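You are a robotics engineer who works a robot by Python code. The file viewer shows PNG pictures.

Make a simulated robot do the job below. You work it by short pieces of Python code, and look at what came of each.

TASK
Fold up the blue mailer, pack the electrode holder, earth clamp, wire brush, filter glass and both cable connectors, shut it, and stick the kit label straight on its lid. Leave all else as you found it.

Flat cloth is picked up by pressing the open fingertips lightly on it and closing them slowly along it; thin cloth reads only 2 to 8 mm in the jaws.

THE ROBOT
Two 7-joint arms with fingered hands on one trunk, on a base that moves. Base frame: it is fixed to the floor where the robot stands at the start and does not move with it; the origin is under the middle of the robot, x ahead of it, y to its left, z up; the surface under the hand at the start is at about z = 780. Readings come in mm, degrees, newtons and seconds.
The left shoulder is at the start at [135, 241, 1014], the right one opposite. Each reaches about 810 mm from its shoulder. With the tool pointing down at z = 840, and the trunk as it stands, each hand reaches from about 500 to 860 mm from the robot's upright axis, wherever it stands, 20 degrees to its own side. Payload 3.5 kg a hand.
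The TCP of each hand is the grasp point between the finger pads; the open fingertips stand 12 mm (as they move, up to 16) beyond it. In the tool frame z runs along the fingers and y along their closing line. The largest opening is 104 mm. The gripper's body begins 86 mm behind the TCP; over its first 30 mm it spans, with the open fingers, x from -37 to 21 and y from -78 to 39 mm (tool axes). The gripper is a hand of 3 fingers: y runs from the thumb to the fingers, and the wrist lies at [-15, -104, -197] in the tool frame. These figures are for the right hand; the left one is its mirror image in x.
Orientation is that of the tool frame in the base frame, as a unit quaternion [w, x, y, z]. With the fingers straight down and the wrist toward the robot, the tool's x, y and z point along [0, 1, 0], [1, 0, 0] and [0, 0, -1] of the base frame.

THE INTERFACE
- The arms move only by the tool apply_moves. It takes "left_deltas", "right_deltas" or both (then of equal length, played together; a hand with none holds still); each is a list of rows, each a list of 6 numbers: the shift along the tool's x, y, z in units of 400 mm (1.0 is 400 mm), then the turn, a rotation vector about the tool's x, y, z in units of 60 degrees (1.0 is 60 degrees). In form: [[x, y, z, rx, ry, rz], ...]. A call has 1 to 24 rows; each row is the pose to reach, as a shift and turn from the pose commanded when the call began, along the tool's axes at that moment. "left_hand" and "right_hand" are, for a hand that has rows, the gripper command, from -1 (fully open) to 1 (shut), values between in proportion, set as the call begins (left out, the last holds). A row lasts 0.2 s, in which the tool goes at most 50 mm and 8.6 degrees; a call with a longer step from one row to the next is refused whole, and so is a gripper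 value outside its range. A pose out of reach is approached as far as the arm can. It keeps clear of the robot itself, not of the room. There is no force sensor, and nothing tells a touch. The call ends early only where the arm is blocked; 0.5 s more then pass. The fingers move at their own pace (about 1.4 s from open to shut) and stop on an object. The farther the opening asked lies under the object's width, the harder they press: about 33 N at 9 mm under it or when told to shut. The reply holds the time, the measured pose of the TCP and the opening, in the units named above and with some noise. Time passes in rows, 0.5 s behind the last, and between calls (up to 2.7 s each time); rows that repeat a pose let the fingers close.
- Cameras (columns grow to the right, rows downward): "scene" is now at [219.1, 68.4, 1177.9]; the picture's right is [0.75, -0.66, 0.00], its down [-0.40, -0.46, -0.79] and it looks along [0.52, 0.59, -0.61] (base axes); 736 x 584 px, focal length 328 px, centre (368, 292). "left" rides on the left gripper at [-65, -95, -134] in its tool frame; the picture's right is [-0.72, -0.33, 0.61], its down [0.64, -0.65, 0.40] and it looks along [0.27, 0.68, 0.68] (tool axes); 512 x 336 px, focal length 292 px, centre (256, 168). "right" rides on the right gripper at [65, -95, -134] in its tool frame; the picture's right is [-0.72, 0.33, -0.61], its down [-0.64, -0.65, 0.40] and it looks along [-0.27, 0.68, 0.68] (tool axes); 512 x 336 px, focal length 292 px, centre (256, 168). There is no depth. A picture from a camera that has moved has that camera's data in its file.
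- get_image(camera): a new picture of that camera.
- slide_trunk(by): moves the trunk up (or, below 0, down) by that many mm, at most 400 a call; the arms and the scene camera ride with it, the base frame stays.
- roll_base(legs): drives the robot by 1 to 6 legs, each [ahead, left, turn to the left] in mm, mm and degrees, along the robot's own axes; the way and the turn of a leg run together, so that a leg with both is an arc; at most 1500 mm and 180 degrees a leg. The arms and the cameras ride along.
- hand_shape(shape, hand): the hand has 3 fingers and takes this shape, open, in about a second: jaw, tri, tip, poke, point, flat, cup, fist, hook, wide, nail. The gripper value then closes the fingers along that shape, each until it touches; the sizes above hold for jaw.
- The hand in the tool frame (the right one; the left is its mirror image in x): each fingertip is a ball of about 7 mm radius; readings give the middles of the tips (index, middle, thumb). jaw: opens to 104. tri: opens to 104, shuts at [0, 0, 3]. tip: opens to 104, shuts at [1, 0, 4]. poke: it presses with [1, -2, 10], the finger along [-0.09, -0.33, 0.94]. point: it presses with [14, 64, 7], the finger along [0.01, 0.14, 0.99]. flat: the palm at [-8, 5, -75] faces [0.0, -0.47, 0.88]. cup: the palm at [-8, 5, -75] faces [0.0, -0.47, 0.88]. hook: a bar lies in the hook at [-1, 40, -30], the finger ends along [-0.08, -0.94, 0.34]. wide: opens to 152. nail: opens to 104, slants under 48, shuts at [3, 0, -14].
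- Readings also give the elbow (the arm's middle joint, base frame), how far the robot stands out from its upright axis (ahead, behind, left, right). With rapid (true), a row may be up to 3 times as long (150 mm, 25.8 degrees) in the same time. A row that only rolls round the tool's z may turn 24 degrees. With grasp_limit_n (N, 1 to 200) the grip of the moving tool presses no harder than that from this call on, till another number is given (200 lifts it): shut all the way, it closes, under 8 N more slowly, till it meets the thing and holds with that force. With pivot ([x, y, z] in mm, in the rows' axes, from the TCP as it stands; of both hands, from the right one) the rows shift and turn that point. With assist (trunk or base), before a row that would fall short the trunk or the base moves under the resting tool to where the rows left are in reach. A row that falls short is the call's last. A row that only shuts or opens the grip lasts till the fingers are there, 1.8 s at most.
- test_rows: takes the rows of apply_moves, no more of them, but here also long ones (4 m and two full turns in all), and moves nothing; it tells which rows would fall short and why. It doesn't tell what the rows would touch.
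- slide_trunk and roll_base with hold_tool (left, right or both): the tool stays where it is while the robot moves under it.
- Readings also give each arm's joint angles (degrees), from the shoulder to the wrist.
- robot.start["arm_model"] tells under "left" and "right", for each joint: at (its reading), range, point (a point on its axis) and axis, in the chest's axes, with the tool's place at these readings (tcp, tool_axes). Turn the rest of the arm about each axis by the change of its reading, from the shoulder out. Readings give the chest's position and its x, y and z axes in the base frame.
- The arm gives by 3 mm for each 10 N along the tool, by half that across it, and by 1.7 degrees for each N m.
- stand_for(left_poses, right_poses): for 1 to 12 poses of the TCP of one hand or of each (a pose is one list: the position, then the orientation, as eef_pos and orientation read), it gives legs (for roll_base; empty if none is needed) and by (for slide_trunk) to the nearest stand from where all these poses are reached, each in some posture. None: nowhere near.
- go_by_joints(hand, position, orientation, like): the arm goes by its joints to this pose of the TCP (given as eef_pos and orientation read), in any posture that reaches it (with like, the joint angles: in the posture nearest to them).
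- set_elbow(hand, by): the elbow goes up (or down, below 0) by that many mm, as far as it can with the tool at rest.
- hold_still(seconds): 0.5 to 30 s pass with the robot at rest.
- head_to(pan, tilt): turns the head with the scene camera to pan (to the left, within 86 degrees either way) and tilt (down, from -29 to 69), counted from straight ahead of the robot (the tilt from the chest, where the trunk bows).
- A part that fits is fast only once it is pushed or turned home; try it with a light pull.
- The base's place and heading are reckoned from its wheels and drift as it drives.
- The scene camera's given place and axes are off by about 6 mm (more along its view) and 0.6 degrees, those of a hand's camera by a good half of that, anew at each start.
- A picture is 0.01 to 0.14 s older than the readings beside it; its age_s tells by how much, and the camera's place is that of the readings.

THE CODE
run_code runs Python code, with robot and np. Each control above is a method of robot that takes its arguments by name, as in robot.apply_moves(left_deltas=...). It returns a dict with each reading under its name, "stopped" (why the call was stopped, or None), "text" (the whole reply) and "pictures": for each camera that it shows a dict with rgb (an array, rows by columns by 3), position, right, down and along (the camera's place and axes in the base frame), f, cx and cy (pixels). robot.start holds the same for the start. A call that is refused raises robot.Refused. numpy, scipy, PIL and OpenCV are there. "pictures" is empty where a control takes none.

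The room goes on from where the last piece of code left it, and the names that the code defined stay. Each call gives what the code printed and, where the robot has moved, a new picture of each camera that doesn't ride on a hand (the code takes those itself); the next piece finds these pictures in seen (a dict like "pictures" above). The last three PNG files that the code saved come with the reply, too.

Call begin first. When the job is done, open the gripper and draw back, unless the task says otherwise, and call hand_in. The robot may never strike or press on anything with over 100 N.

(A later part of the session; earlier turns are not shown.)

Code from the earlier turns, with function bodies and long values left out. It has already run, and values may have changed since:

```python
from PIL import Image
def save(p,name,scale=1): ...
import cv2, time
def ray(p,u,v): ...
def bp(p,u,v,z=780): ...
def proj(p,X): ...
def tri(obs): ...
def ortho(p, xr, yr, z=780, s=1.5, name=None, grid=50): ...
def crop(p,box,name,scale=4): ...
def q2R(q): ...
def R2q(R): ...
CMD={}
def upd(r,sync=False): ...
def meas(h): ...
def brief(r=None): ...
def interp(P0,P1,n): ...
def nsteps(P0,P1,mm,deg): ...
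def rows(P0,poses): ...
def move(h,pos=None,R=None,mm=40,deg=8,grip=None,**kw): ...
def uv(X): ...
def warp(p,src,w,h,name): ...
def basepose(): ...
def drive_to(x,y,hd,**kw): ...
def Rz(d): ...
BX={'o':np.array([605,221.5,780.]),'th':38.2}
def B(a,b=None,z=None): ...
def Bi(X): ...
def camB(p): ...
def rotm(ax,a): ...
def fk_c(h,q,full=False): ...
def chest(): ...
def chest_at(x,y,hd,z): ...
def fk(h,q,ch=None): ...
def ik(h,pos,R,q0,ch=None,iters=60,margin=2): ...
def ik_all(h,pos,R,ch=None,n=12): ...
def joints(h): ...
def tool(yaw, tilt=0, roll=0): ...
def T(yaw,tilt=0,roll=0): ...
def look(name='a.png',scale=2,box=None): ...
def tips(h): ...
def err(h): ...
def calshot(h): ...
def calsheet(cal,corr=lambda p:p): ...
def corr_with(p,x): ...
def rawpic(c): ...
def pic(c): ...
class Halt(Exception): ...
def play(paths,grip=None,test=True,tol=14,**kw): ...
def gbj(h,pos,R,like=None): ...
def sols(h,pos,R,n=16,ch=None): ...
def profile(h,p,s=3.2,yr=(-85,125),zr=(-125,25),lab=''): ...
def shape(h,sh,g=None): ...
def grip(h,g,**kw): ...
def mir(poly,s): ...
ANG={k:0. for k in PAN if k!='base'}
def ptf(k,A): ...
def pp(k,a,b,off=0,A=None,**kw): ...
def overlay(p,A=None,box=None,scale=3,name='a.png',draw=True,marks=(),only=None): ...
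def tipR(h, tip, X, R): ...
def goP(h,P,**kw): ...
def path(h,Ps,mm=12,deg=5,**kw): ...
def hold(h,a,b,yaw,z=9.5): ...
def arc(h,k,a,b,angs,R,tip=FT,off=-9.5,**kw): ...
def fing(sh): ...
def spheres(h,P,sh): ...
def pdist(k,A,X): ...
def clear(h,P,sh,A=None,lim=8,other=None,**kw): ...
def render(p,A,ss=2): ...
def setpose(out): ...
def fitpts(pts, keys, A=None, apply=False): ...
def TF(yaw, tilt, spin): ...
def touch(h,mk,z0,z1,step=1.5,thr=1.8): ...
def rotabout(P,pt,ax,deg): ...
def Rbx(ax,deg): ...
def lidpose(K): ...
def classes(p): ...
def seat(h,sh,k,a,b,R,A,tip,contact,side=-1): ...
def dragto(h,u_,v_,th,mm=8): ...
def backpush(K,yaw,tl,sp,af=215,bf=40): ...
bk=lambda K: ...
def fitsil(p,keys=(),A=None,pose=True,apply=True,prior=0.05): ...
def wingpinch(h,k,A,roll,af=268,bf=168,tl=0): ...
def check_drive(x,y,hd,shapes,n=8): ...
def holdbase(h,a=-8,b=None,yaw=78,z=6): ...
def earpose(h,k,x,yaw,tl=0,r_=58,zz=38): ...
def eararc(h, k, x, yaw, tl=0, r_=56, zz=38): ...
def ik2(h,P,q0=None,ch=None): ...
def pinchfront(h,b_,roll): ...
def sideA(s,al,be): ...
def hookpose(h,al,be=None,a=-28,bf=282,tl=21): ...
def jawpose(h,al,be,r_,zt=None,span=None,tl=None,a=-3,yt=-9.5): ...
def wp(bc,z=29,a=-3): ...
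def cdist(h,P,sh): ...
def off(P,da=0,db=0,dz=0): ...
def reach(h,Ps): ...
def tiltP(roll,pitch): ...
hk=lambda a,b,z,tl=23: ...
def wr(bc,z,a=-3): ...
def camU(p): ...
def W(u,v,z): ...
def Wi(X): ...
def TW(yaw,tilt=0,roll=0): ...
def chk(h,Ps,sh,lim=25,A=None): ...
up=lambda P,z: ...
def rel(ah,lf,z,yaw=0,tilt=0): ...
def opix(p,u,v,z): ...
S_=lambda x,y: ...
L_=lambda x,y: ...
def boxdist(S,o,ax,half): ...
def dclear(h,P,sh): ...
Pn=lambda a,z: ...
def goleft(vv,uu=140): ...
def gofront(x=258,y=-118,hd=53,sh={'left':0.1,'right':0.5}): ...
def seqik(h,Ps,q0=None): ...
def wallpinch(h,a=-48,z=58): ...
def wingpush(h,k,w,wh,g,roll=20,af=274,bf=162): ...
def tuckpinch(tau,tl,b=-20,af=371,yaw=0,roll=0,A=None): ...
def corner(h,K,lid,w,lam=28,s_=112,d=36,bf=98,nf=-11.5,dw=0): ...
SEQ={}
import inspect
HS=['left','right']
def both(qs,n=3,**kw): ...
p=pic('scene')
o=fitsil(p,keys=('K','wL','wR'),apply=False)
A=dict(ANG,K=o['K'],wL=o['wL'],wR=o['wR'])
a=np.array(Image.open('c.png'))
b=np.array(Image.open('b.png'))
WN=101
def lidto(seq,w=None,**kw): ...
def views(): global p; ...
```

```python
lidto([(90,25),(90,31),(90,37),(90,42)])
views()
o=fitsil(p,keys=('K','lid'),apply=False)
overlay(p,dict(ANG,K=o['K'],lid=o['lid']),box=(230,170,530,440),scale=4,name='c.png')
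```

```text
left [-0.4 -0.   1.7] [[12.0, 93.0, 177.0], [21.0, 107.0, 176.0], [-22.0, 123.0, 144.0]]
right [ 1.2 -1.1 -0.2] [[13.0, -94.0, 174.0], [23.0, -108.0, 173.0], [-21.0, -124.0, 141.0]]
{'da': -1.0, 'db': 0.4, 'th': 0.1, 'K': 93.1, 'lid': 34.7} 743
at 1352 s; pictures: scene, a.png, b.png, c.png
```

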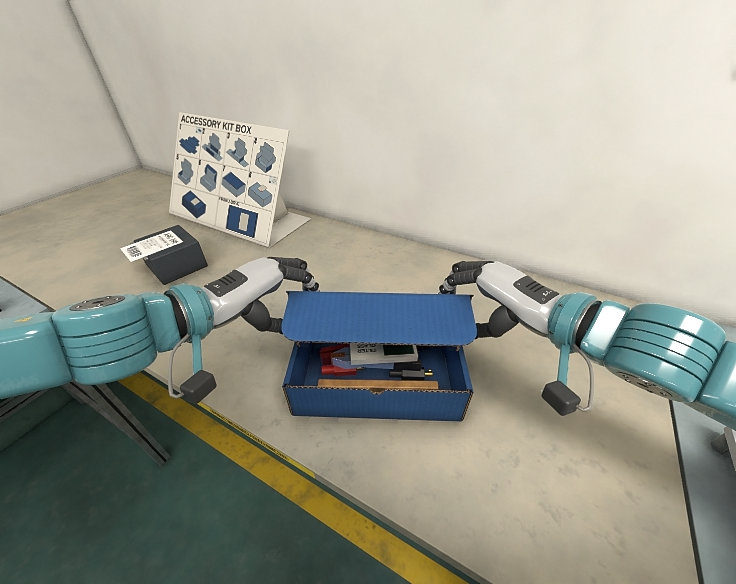

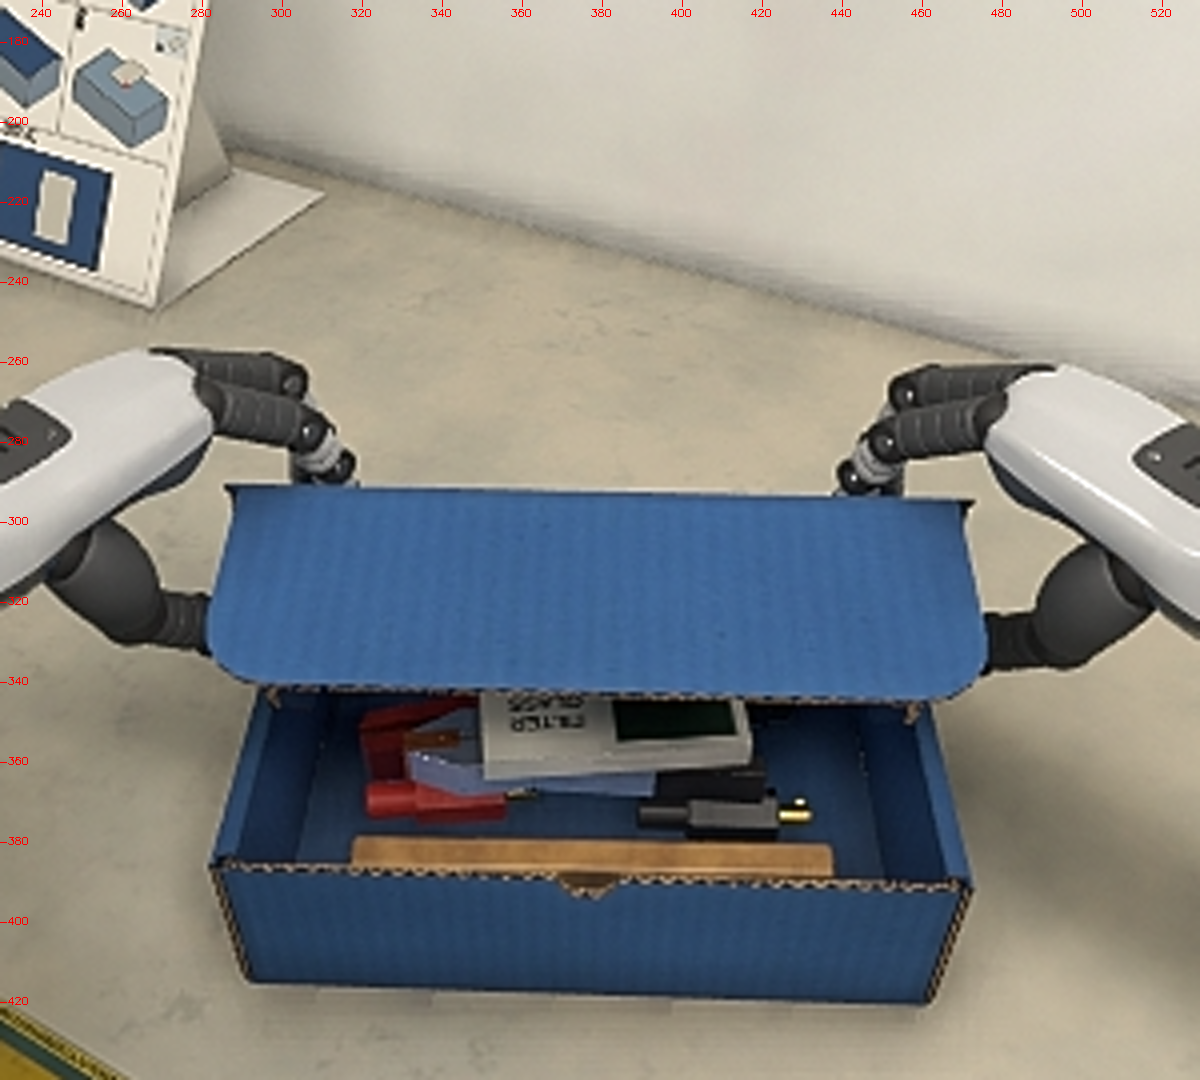

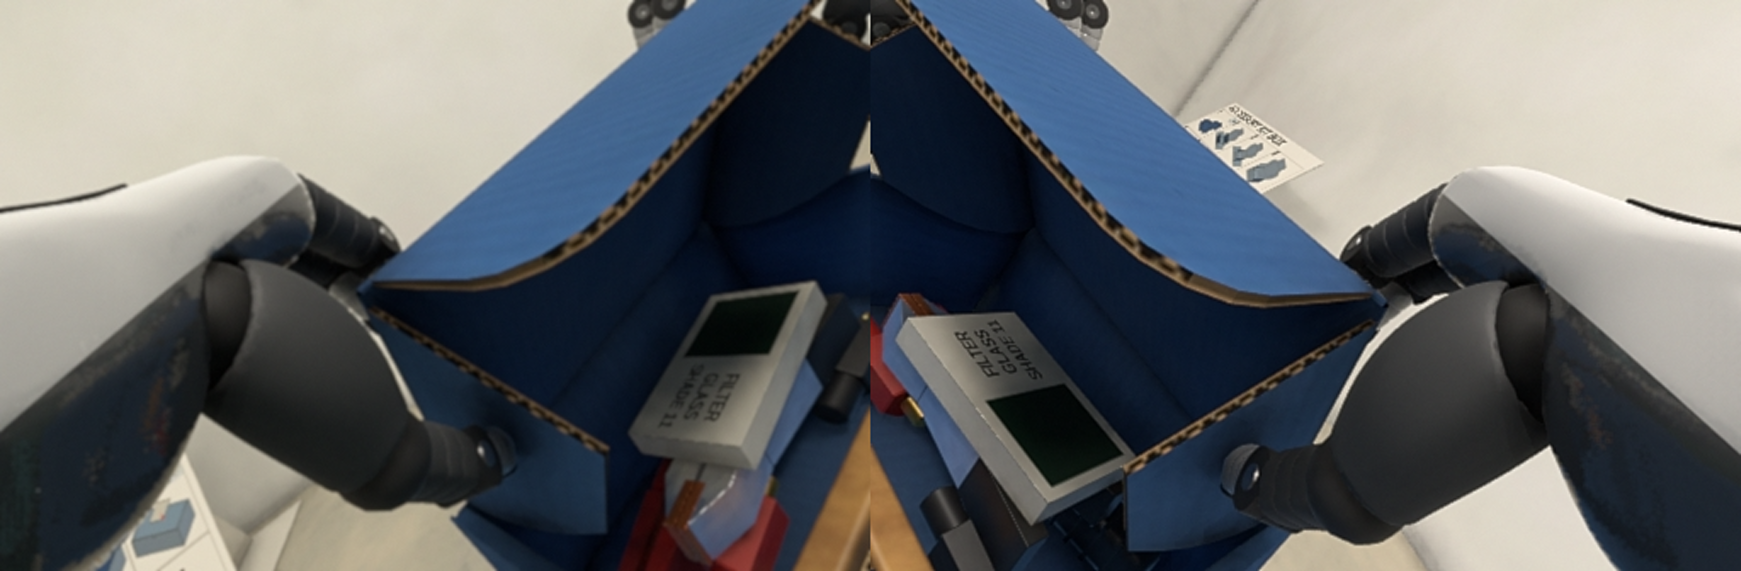

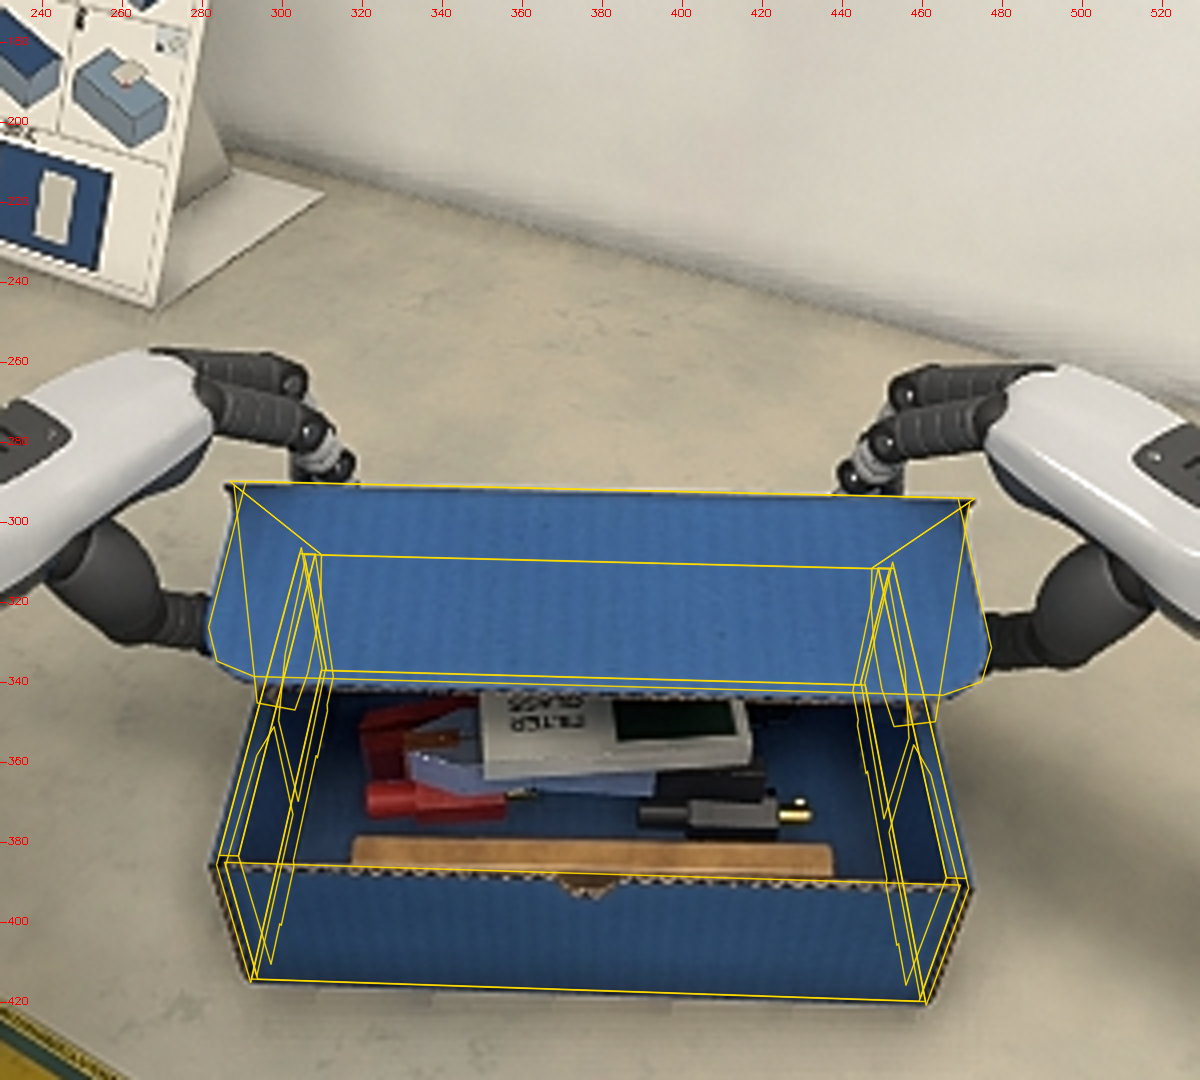

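```python
lidto([(90,47),(90,52),(90,56)])
views()
o=fitsil(p,keys=('lid','tuck'),apply=False)
overlay(p,dict(ANG,lid=o['lid'],tuck=o['tuck']),box=(230,220,530,440),scale=4,name='c.png')
def tuckjaw(h,lid,tau,b0=0,d=42,sf=118,nf=-10,dw=0,K=90):
    A=dict(ANG,K=K,lid=lid,tuck=tau); Rl,tl_=ptf('lid',A)
    L=lambda ss,bb,n: Rl@np.array([164+ss,bb,n])+tl_
    t=np.radians(tau); th=L(157+d*np.cos(t)+(9+dw)*np.sin(t),b0,d*np.sin(t)-(9+dw)*np.cos(t)); f=L(sf,b0,nf)
    y=f-th; span=np.linalg.norm(y); y/=span; z=np.array([y[2],0,-y[0]])
    R=np.array([np.cross(y,z),y,z]).T; g=float(np.clip(1-(span-14.5)/52,-1,1))
    return (B((f+th)/2-z*3.2),Rz(BX['th'])@R),g,A
for l,t in [(55,60),(55,75),(55,90),(55,107),(62,105),(70,102)]:
    q=tuckjaw('right',l,t,b0=-10)
    print(l,t,Bi(q[0][0]).round(),round(q[1],2),np.degrees(np.arcsin(q[0][1][2,1])).round(),pp('tuck',397,0,A=q[2]).round(1),clear('right',q[0],q[1],q[2],lim=8,other=(CMD['left'],0.25)))
```

```text
left [-0.9  2.   0.1] [[-9.0, 95.0, 156.0], [1.0, 109.0, 157.0], [-33.0, 125.0, 116.0]]
right [-0.4 -0.9  0.2] [[-9.0, -94.0, 155.0], [2.0, -108.0, 156.0], [-33.0, -124.0, 115.0]]
{'da': -1.6, 'db': 0.7, 'th': 0.1, 'lid': 53.4, 'tuck': 53.4} 103
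55 60 [-49. -10. 165.] -0.25 -3.0 [-116.     0.   141.9] lid:midT:1 tuck:thT:1
55 75 [-47. -10. 160.] -0.18 4.0 [-105.3    0.   125.2] lid:midT:1 tuck:thT:1
55 90 [-45. -10. 155.] -0.08 12.0 [-90.7   0.  111.8] lid:midT:1 tuck:thT:1
55 107 [-40. -10. 151.] 0.06 21.0 [-70.6   0.  101.8] lid:midT:1 tuck:thT:1
62 105 [-48. -10. 136.] 0.04 27.0 [-74.2   0.   83.7] lid:midT:1 tuck:thT:1
70 102 [-55. -10. 118.] 0.01 34.0 [-76.6   0.   62.4] F:thT:7 lid:midT:1 tuck:thT:1
at 1353 s; pictures: scene, a.png, b.png, c.png
```

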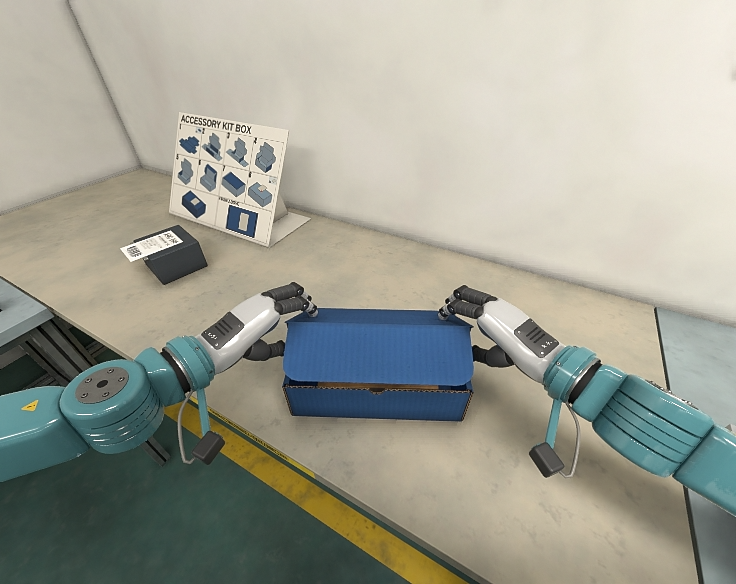

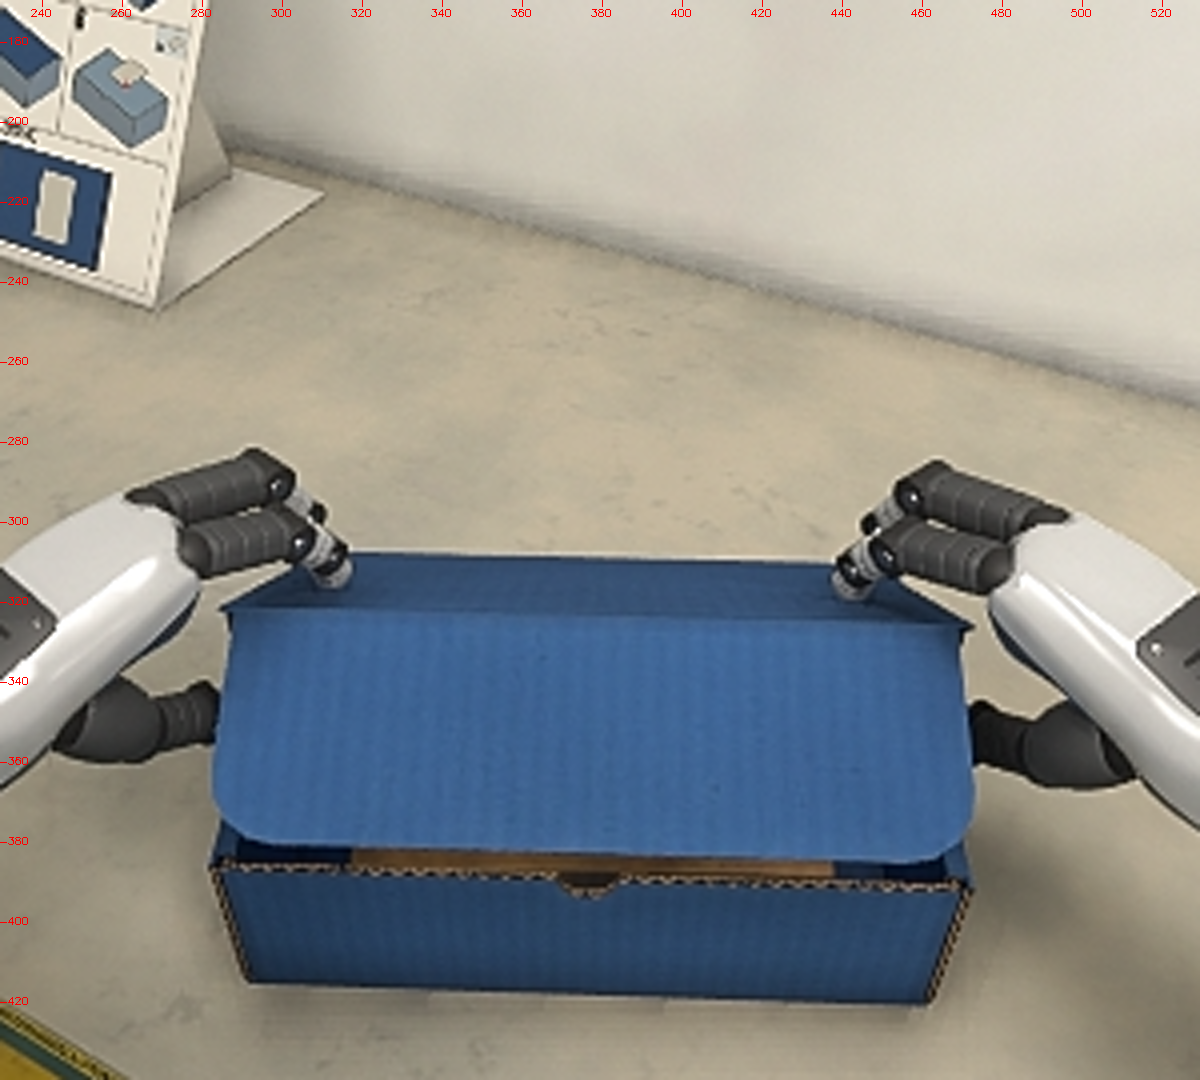

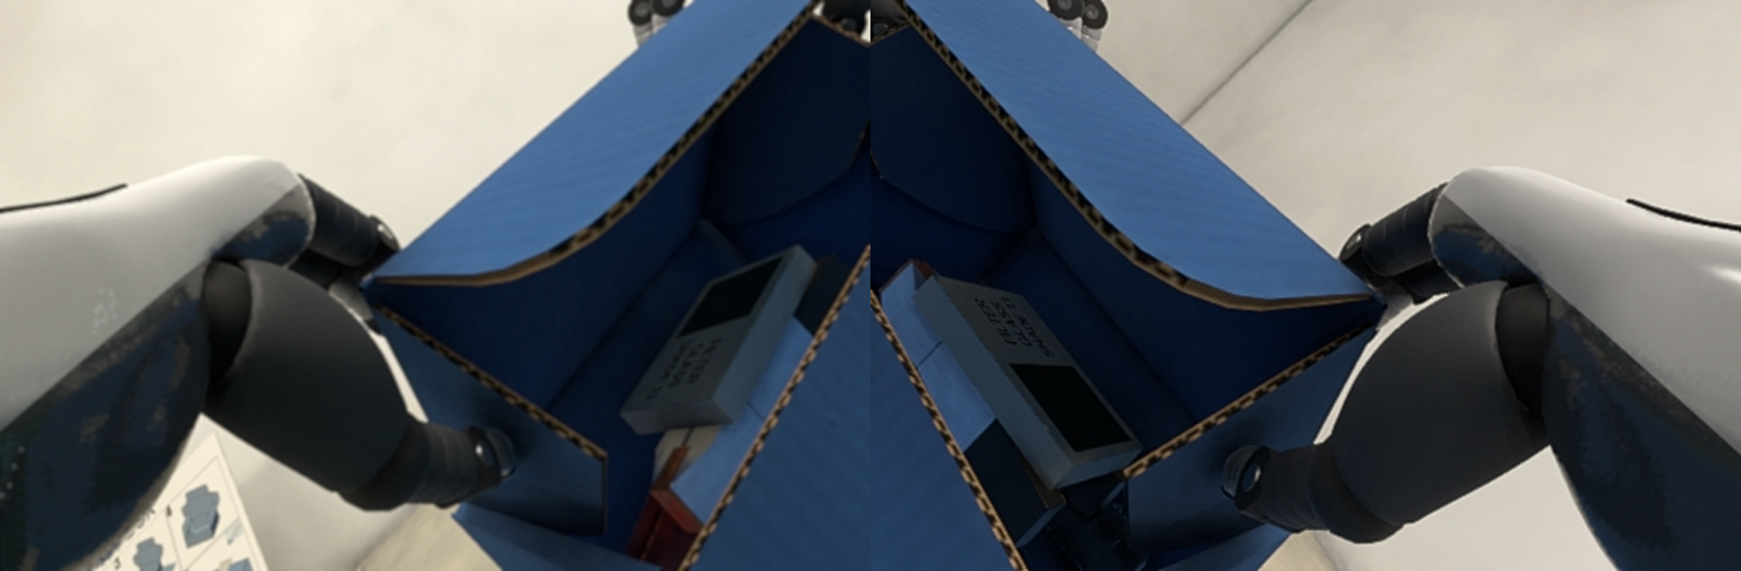

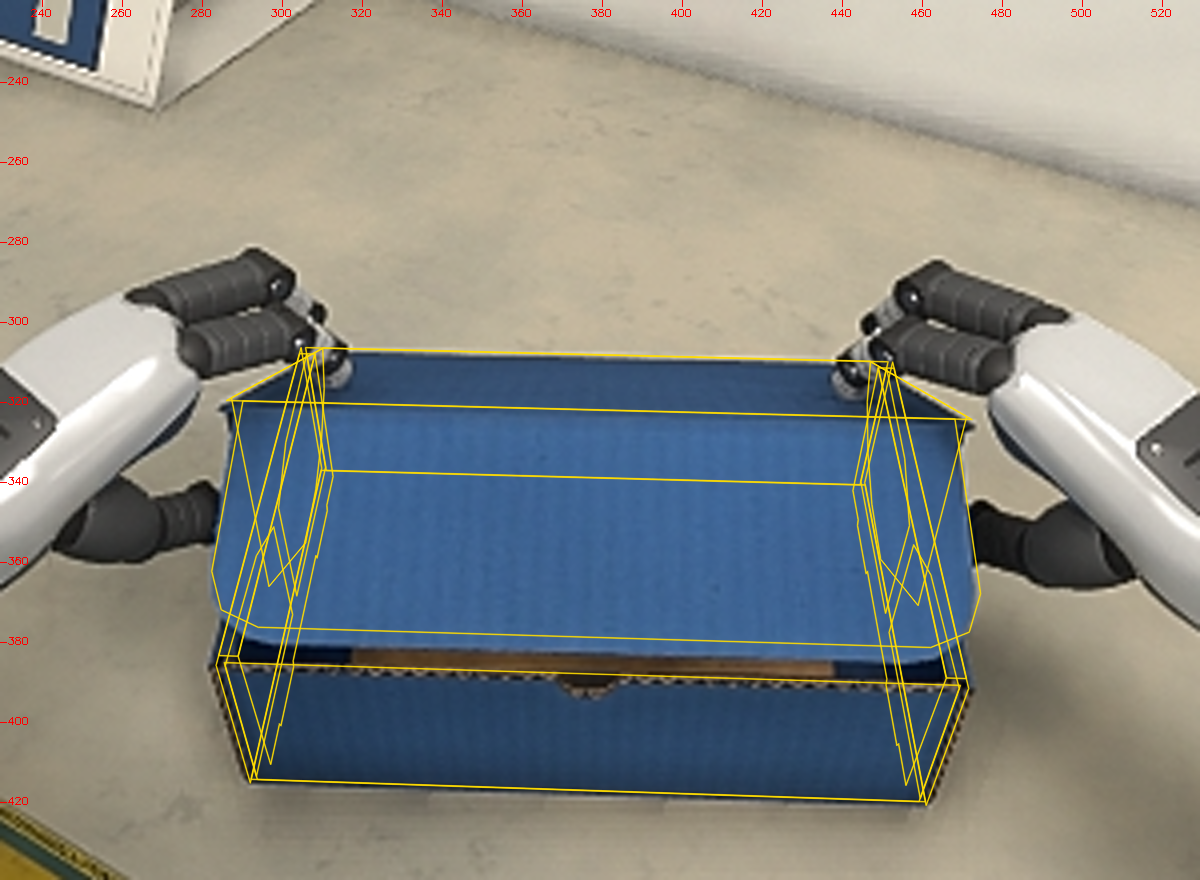

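```python
ANG.update(lid=54.3,tuck=58,wL=93,wR=91,K=90)
P0=CMD['right']
q0=tuckjaw('right',54,56,b0=-10,dw=6,nf=-15)
way=[off(P0,4,-15,8),off(P0,4,-70,35),off(q0[0],0,-90,75),off(q0[0],0,0,45),q0[0]]
print(q0[1])
print(chk('right',way[:2],-0.05,lim=5)); 
c=CMD['right'];CMD['right']=way[1];print(chk('right',way[2:],q0[1],lim=8));CMD['right']=c
seqT=[tuckjaw('right',l,t,b0=-10) for l,t in [(55,60),(55,75),(55,90),(55,107),(62,105),(70,102)]]
print(reach('right',way+[q[0] for q in seqT]))
print([clear('right',P,q0[1],lim=0,other=(CMD['left'],0.25)) for P in way])
```

```text
-0.36758629545216714
[((-19, -117, 141), 'wR:thT:1')]
[((-47, -10, 174), 'lid:midT:7')]
ok
['', '', '', '', '']
at 1353 s; pictures: scene
```

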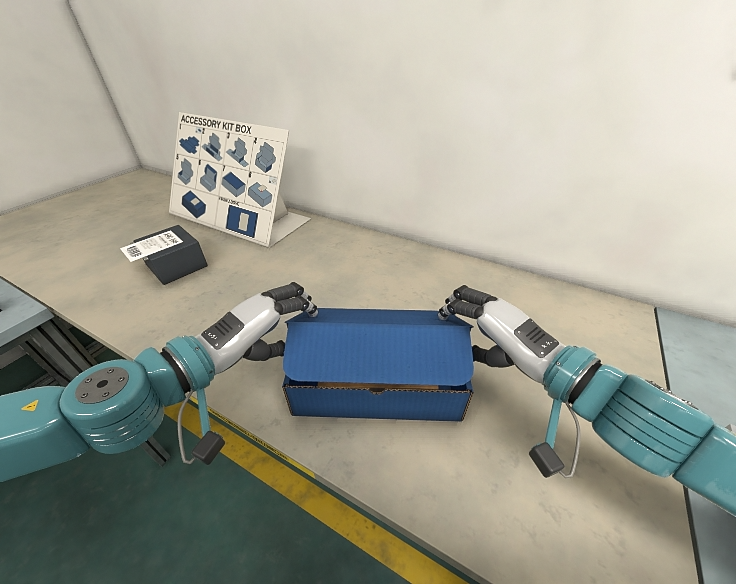

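```python
grip('right',-0.05)
path('right',way[:2],mm=12)
path('right',way[2:4],mm=30,deg=8,grip={'right':q0[1]})
path('right',way[4:],mm=12)
print(err('right'),tips('right').round(0) if hasattr(tips('right'),'round') else tips('right'))
views()
o=fitsil(p,keys=('lid','tuck'),apply=False)
overlay(pic('left'),scale=2,name='c.png')
```

```text
(array([ 1.1,  1. , -0.5]), array([-0.2, -0.1, -0.1])) [[ -5.  -3. 164.]
 [ -4. -21. 164.]
 [-89.  -8. 176.]]
{'da': -2.2, 'db': 0.4, 'th': -0.2, 'lid': 53.6, 'tuck': 53.5} 114
at 1362 s; pictures: scene, a.png, b.png, c.png
```

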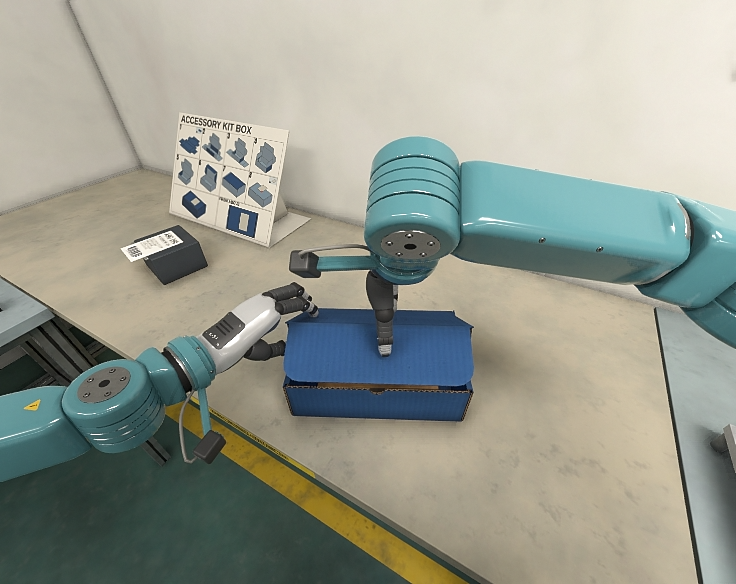

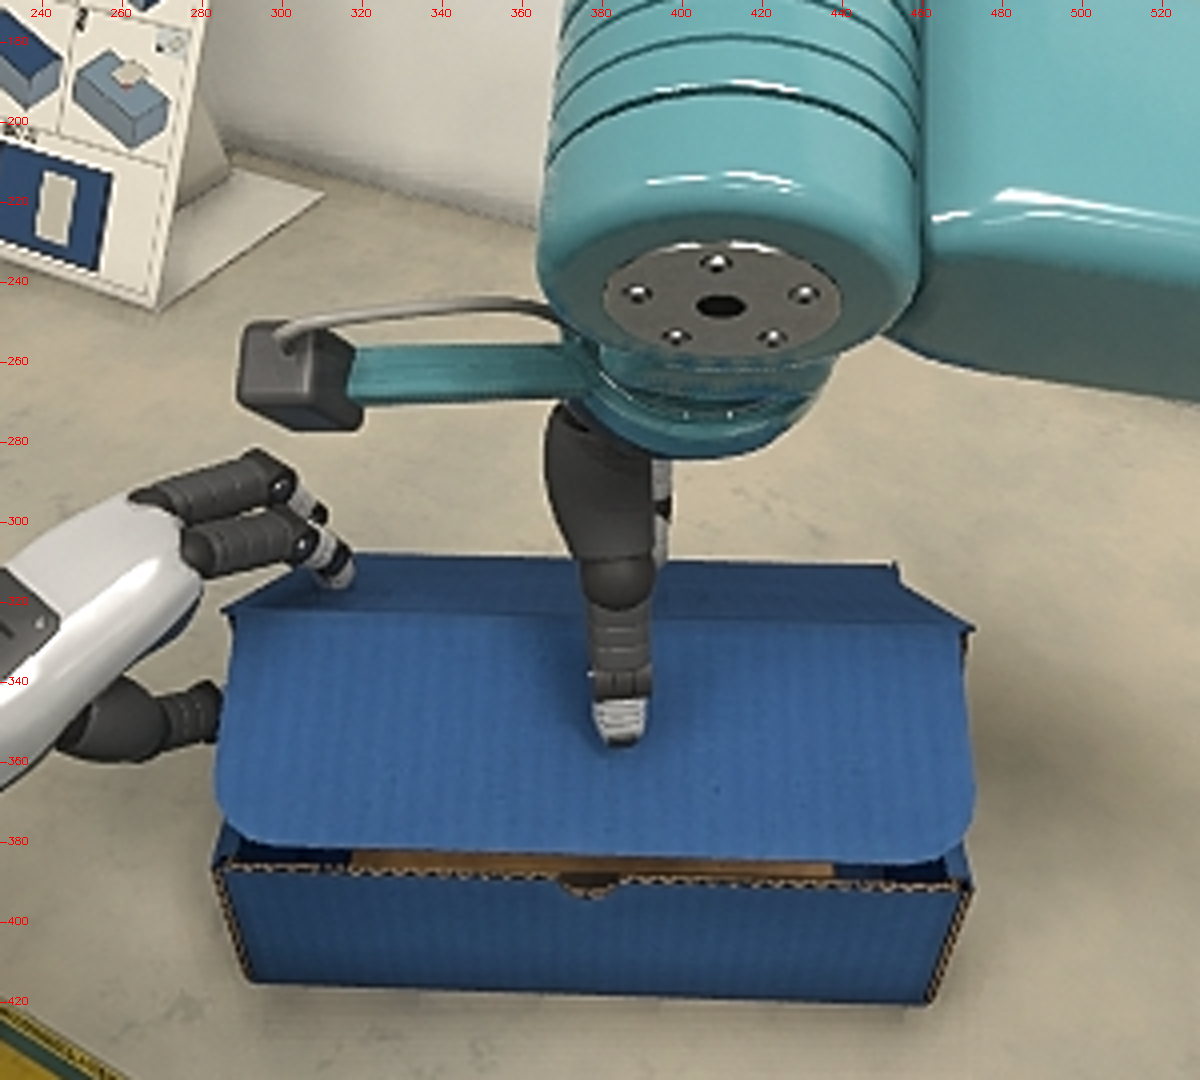

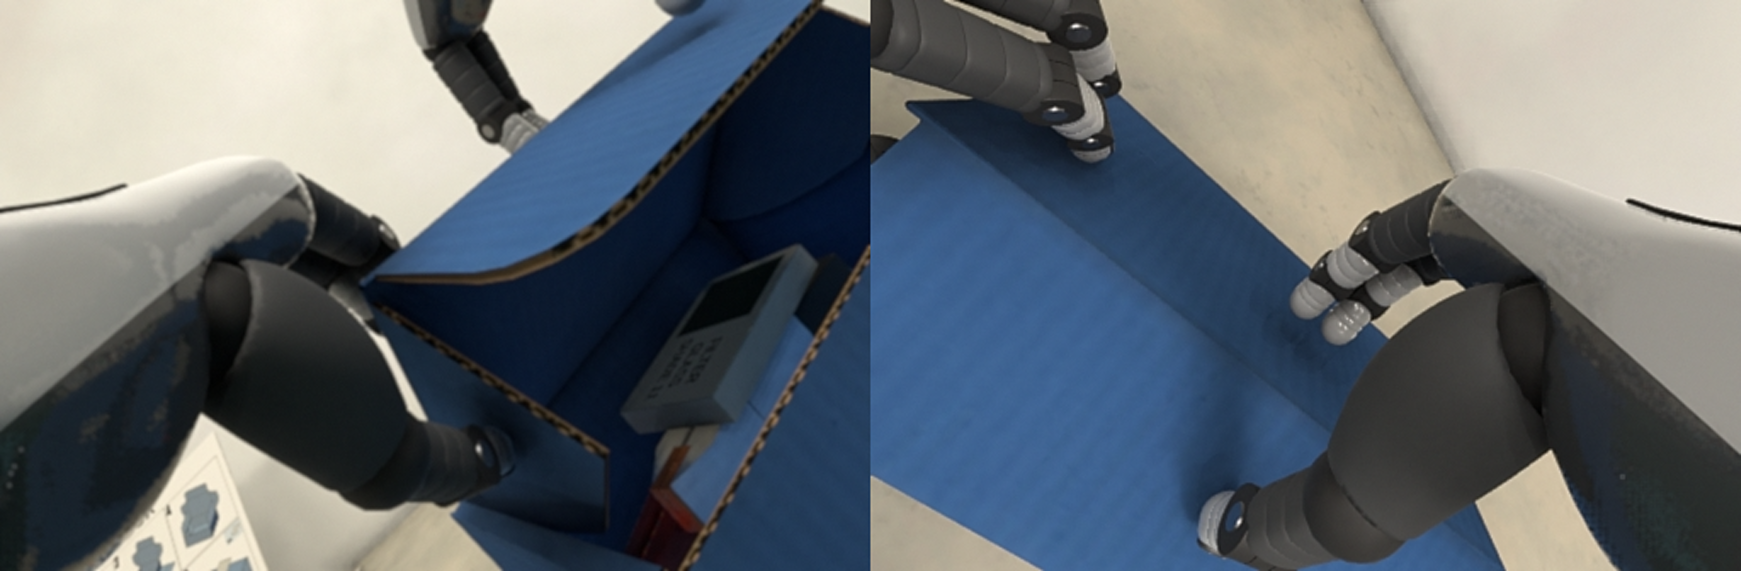

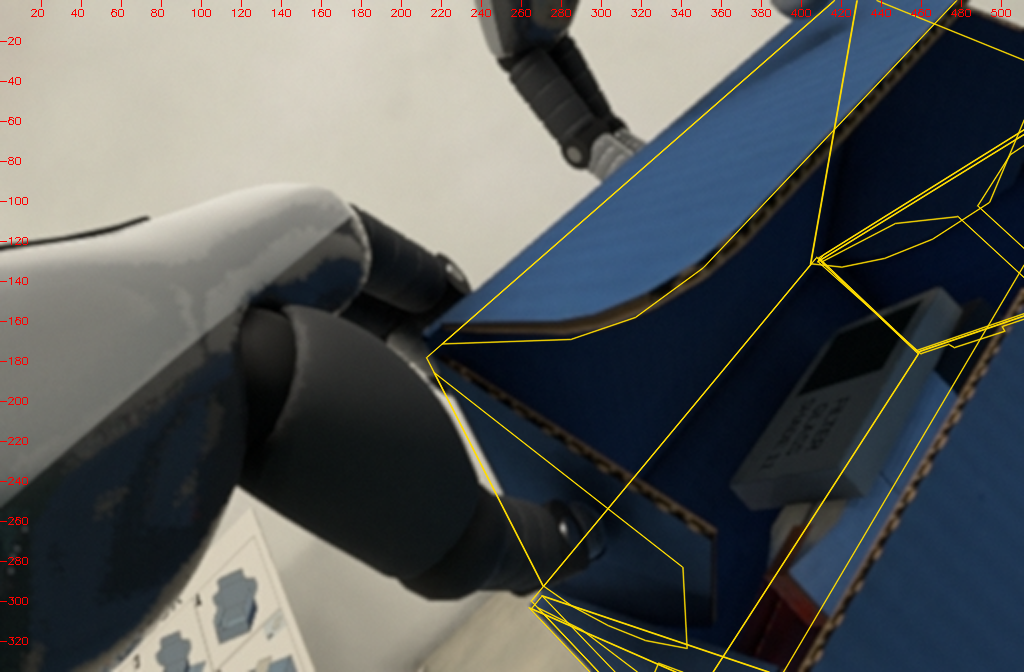

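```python
def tuckto(seq,n=2,**kw):
    for l,t in seq:
        q=tuckjaw('right',l,t,b0=-10,**kw)
        play({'right':interp(CMD['right'],q[0],n)},{'right':q[1]},grasp_limit_n=20)
        ANG.update(lid=l,tuck=t)
    print(err('right')[0].round(1),np.round(tips('right'),0).tolist())
tuckto([(54,58),(54,68),(54,78),(54,88)])
views()
o=fitsil(p,keys=('lid',),apply=False)
overlay(pic('left'),scale=2,name='c.png')
```

```text
[0.4 0.3 2.5] [[-8.0, -3.0, 163.0], [-9.0, -21.0, 163.0], [-80.0, -11.0, 152.0]]
{'da': 2.7, 'db': -0.2, 'th': 0.5, 'lid': 55.5} 257
at 1366 s; pictures: scene, a.png, b.png, c.png
```

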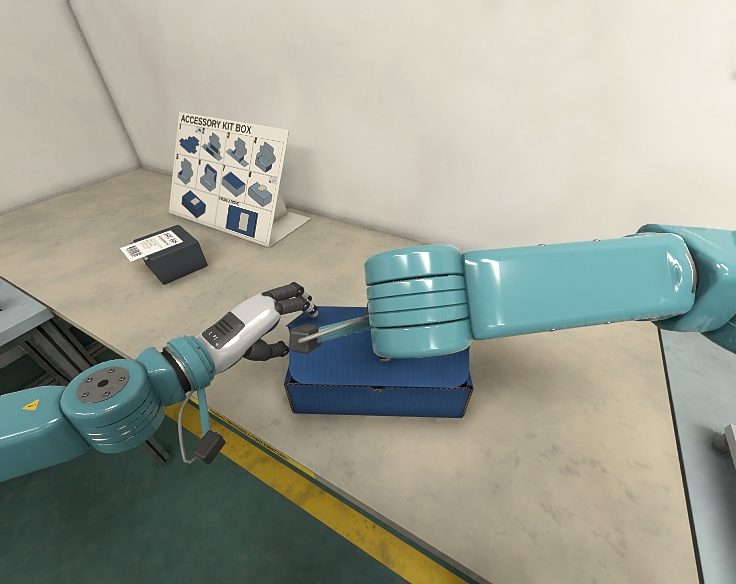

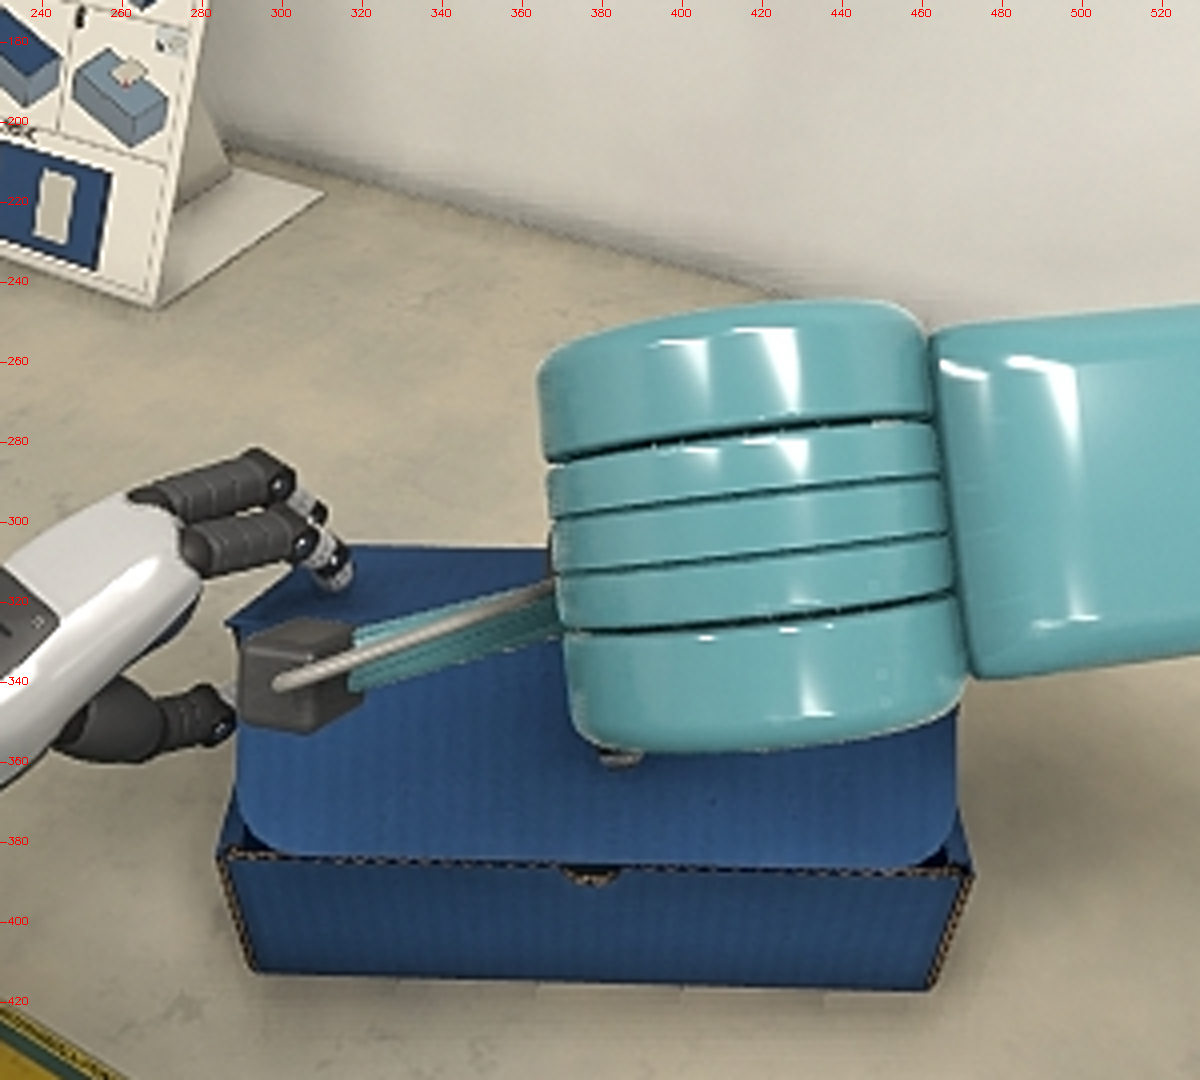

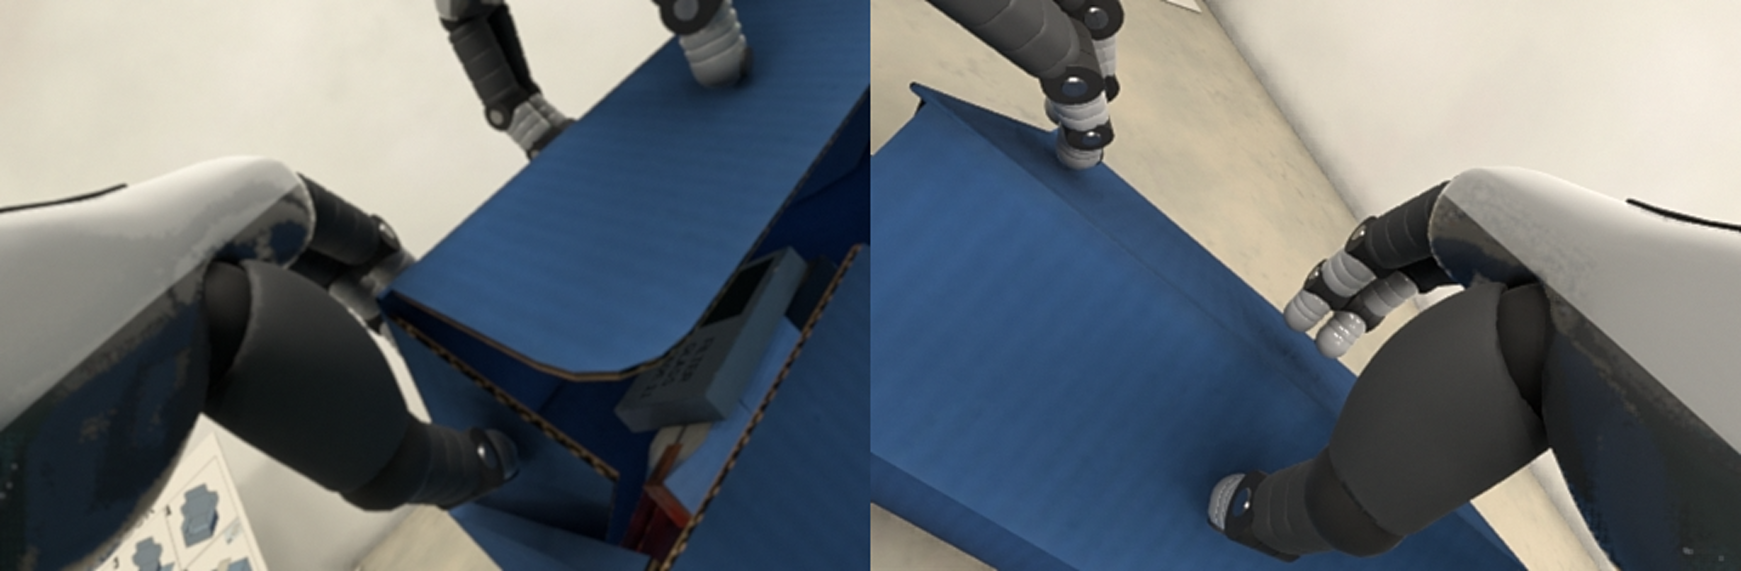

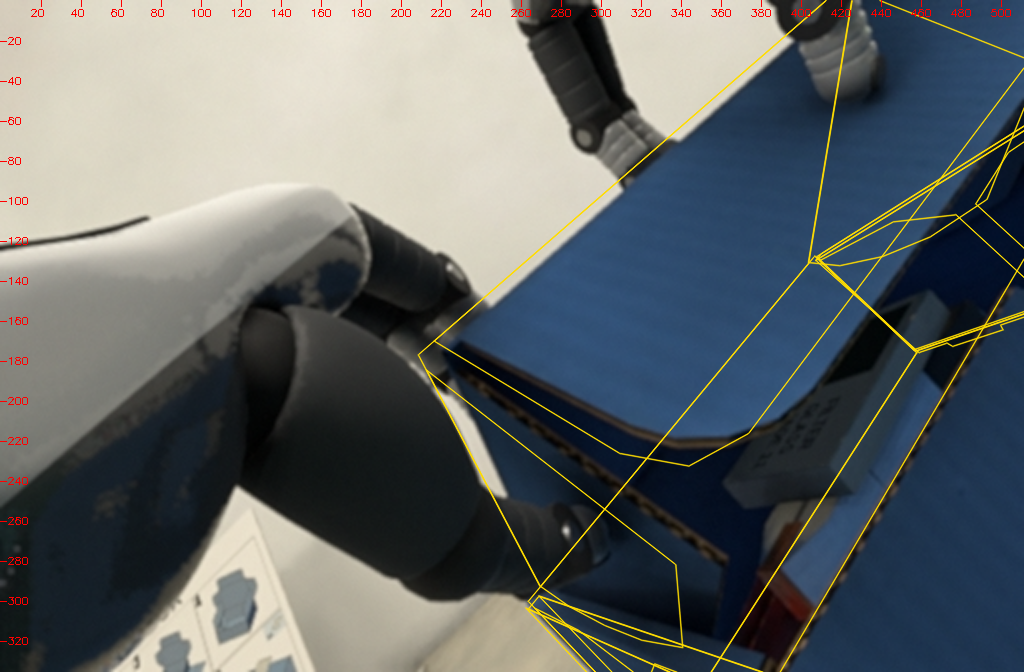

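```python
o=fitsil(p,keys=('lid','tuck'),apply=False)
overlay(p,dict(ANG,**o),box=(230,270,530,440),scale=4,name='a.png')
pl=pic('left')
for l,t in [(57,78)]:
    overlay(pl,dict(ANG,da=o['da'],db=o['db'],th=o['th'],lid=l,tuck=t),scale=2,name='b.png',only=['lid','tuck','F','wL'])
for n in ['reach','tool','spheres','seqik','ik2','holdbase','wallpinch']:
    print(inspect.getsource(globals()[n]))
print(basepose(), Bi(np.r_[basepose()[:2],780]) if len(basepose())>=2 else '')
```

```text
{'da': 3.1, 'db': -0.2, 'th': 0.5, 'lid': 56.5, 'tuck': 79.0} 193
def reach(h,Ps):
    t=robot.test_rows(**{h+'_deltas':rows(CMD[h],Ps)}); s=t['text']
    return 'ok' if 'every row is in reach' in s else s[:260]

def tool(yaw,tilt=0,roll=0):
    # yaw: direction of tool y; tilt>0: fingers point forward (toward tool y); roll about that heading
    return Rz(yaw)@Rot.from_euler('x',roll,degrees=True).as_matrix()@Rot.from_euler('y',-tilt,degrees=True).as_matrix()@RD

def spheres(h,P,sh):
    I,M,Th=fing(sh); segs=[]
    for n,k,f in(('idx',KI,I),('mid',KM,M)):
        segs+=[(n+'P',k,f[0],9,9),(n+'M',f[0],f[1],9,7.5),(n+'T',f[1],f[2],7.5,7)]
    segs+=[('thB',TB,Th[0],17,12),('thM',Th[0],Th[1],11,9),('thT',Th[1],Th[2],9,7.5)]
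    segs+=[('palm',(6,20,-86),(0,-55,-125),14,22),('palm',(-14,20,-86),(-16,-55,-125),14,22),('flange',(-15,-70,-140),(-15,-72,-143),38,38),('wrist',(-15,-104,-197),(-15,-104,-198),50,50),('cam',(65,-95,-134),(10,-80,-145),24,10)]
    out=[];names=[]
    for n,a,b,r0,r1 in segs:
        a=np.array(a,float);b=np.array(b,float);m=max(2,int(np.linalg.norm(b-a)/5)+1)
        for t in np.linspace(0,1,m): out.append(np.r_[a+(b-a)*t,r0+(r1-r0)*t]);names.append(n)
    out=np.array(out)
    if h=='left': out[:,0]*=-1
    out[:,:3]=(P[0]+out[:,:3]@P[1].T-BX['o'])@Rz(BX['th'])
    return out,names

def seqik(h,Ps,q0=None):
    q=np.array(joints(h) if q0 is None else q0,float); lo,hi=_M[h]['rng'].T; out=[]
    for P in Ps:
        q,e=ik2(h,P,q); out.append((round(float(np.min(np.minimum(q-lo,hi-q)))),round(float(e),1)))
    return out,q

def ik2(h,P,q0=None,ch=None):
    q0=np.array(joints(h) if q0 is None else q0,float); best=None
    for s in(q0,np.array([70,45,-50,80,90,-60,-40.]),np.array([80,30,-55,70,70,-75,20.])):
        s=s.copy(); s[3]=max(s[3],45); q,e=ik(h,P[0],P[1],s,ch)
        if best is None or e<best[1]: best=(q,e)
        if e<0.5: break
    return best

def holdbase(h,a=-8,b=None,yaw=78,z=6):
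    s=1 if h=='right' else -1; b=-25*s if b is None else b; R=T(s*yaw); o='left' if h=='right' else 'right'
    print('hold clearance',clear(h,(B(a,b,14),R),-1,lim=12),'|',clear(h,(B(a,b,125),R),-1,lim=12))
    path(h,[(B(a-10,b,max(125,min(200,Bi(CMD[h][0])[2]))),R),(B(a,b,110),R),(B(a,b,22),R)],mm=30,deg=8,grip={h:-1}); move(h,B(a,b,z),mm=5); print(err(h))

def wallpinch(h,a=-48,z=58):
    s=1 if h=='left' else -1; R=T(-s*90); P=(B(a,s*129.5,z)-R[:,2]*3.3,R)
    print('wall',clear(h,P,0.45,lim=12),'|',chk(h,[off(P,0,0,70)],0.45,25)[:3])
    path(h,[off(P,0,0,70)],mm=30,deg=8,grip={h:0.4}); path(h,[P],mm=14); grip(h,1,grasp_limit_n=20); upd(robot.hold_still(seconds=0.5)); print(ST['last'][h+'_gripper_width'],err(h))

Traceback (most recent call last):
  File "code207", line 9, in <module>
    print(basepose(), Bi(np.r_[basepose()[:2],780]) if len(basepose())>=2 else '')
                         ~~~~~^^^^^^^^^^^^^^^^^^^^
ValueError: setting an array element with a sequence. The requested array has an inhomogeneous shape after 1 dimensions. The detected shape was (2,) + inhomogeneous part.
at 1366 s; pictures: a.png, b.png
```

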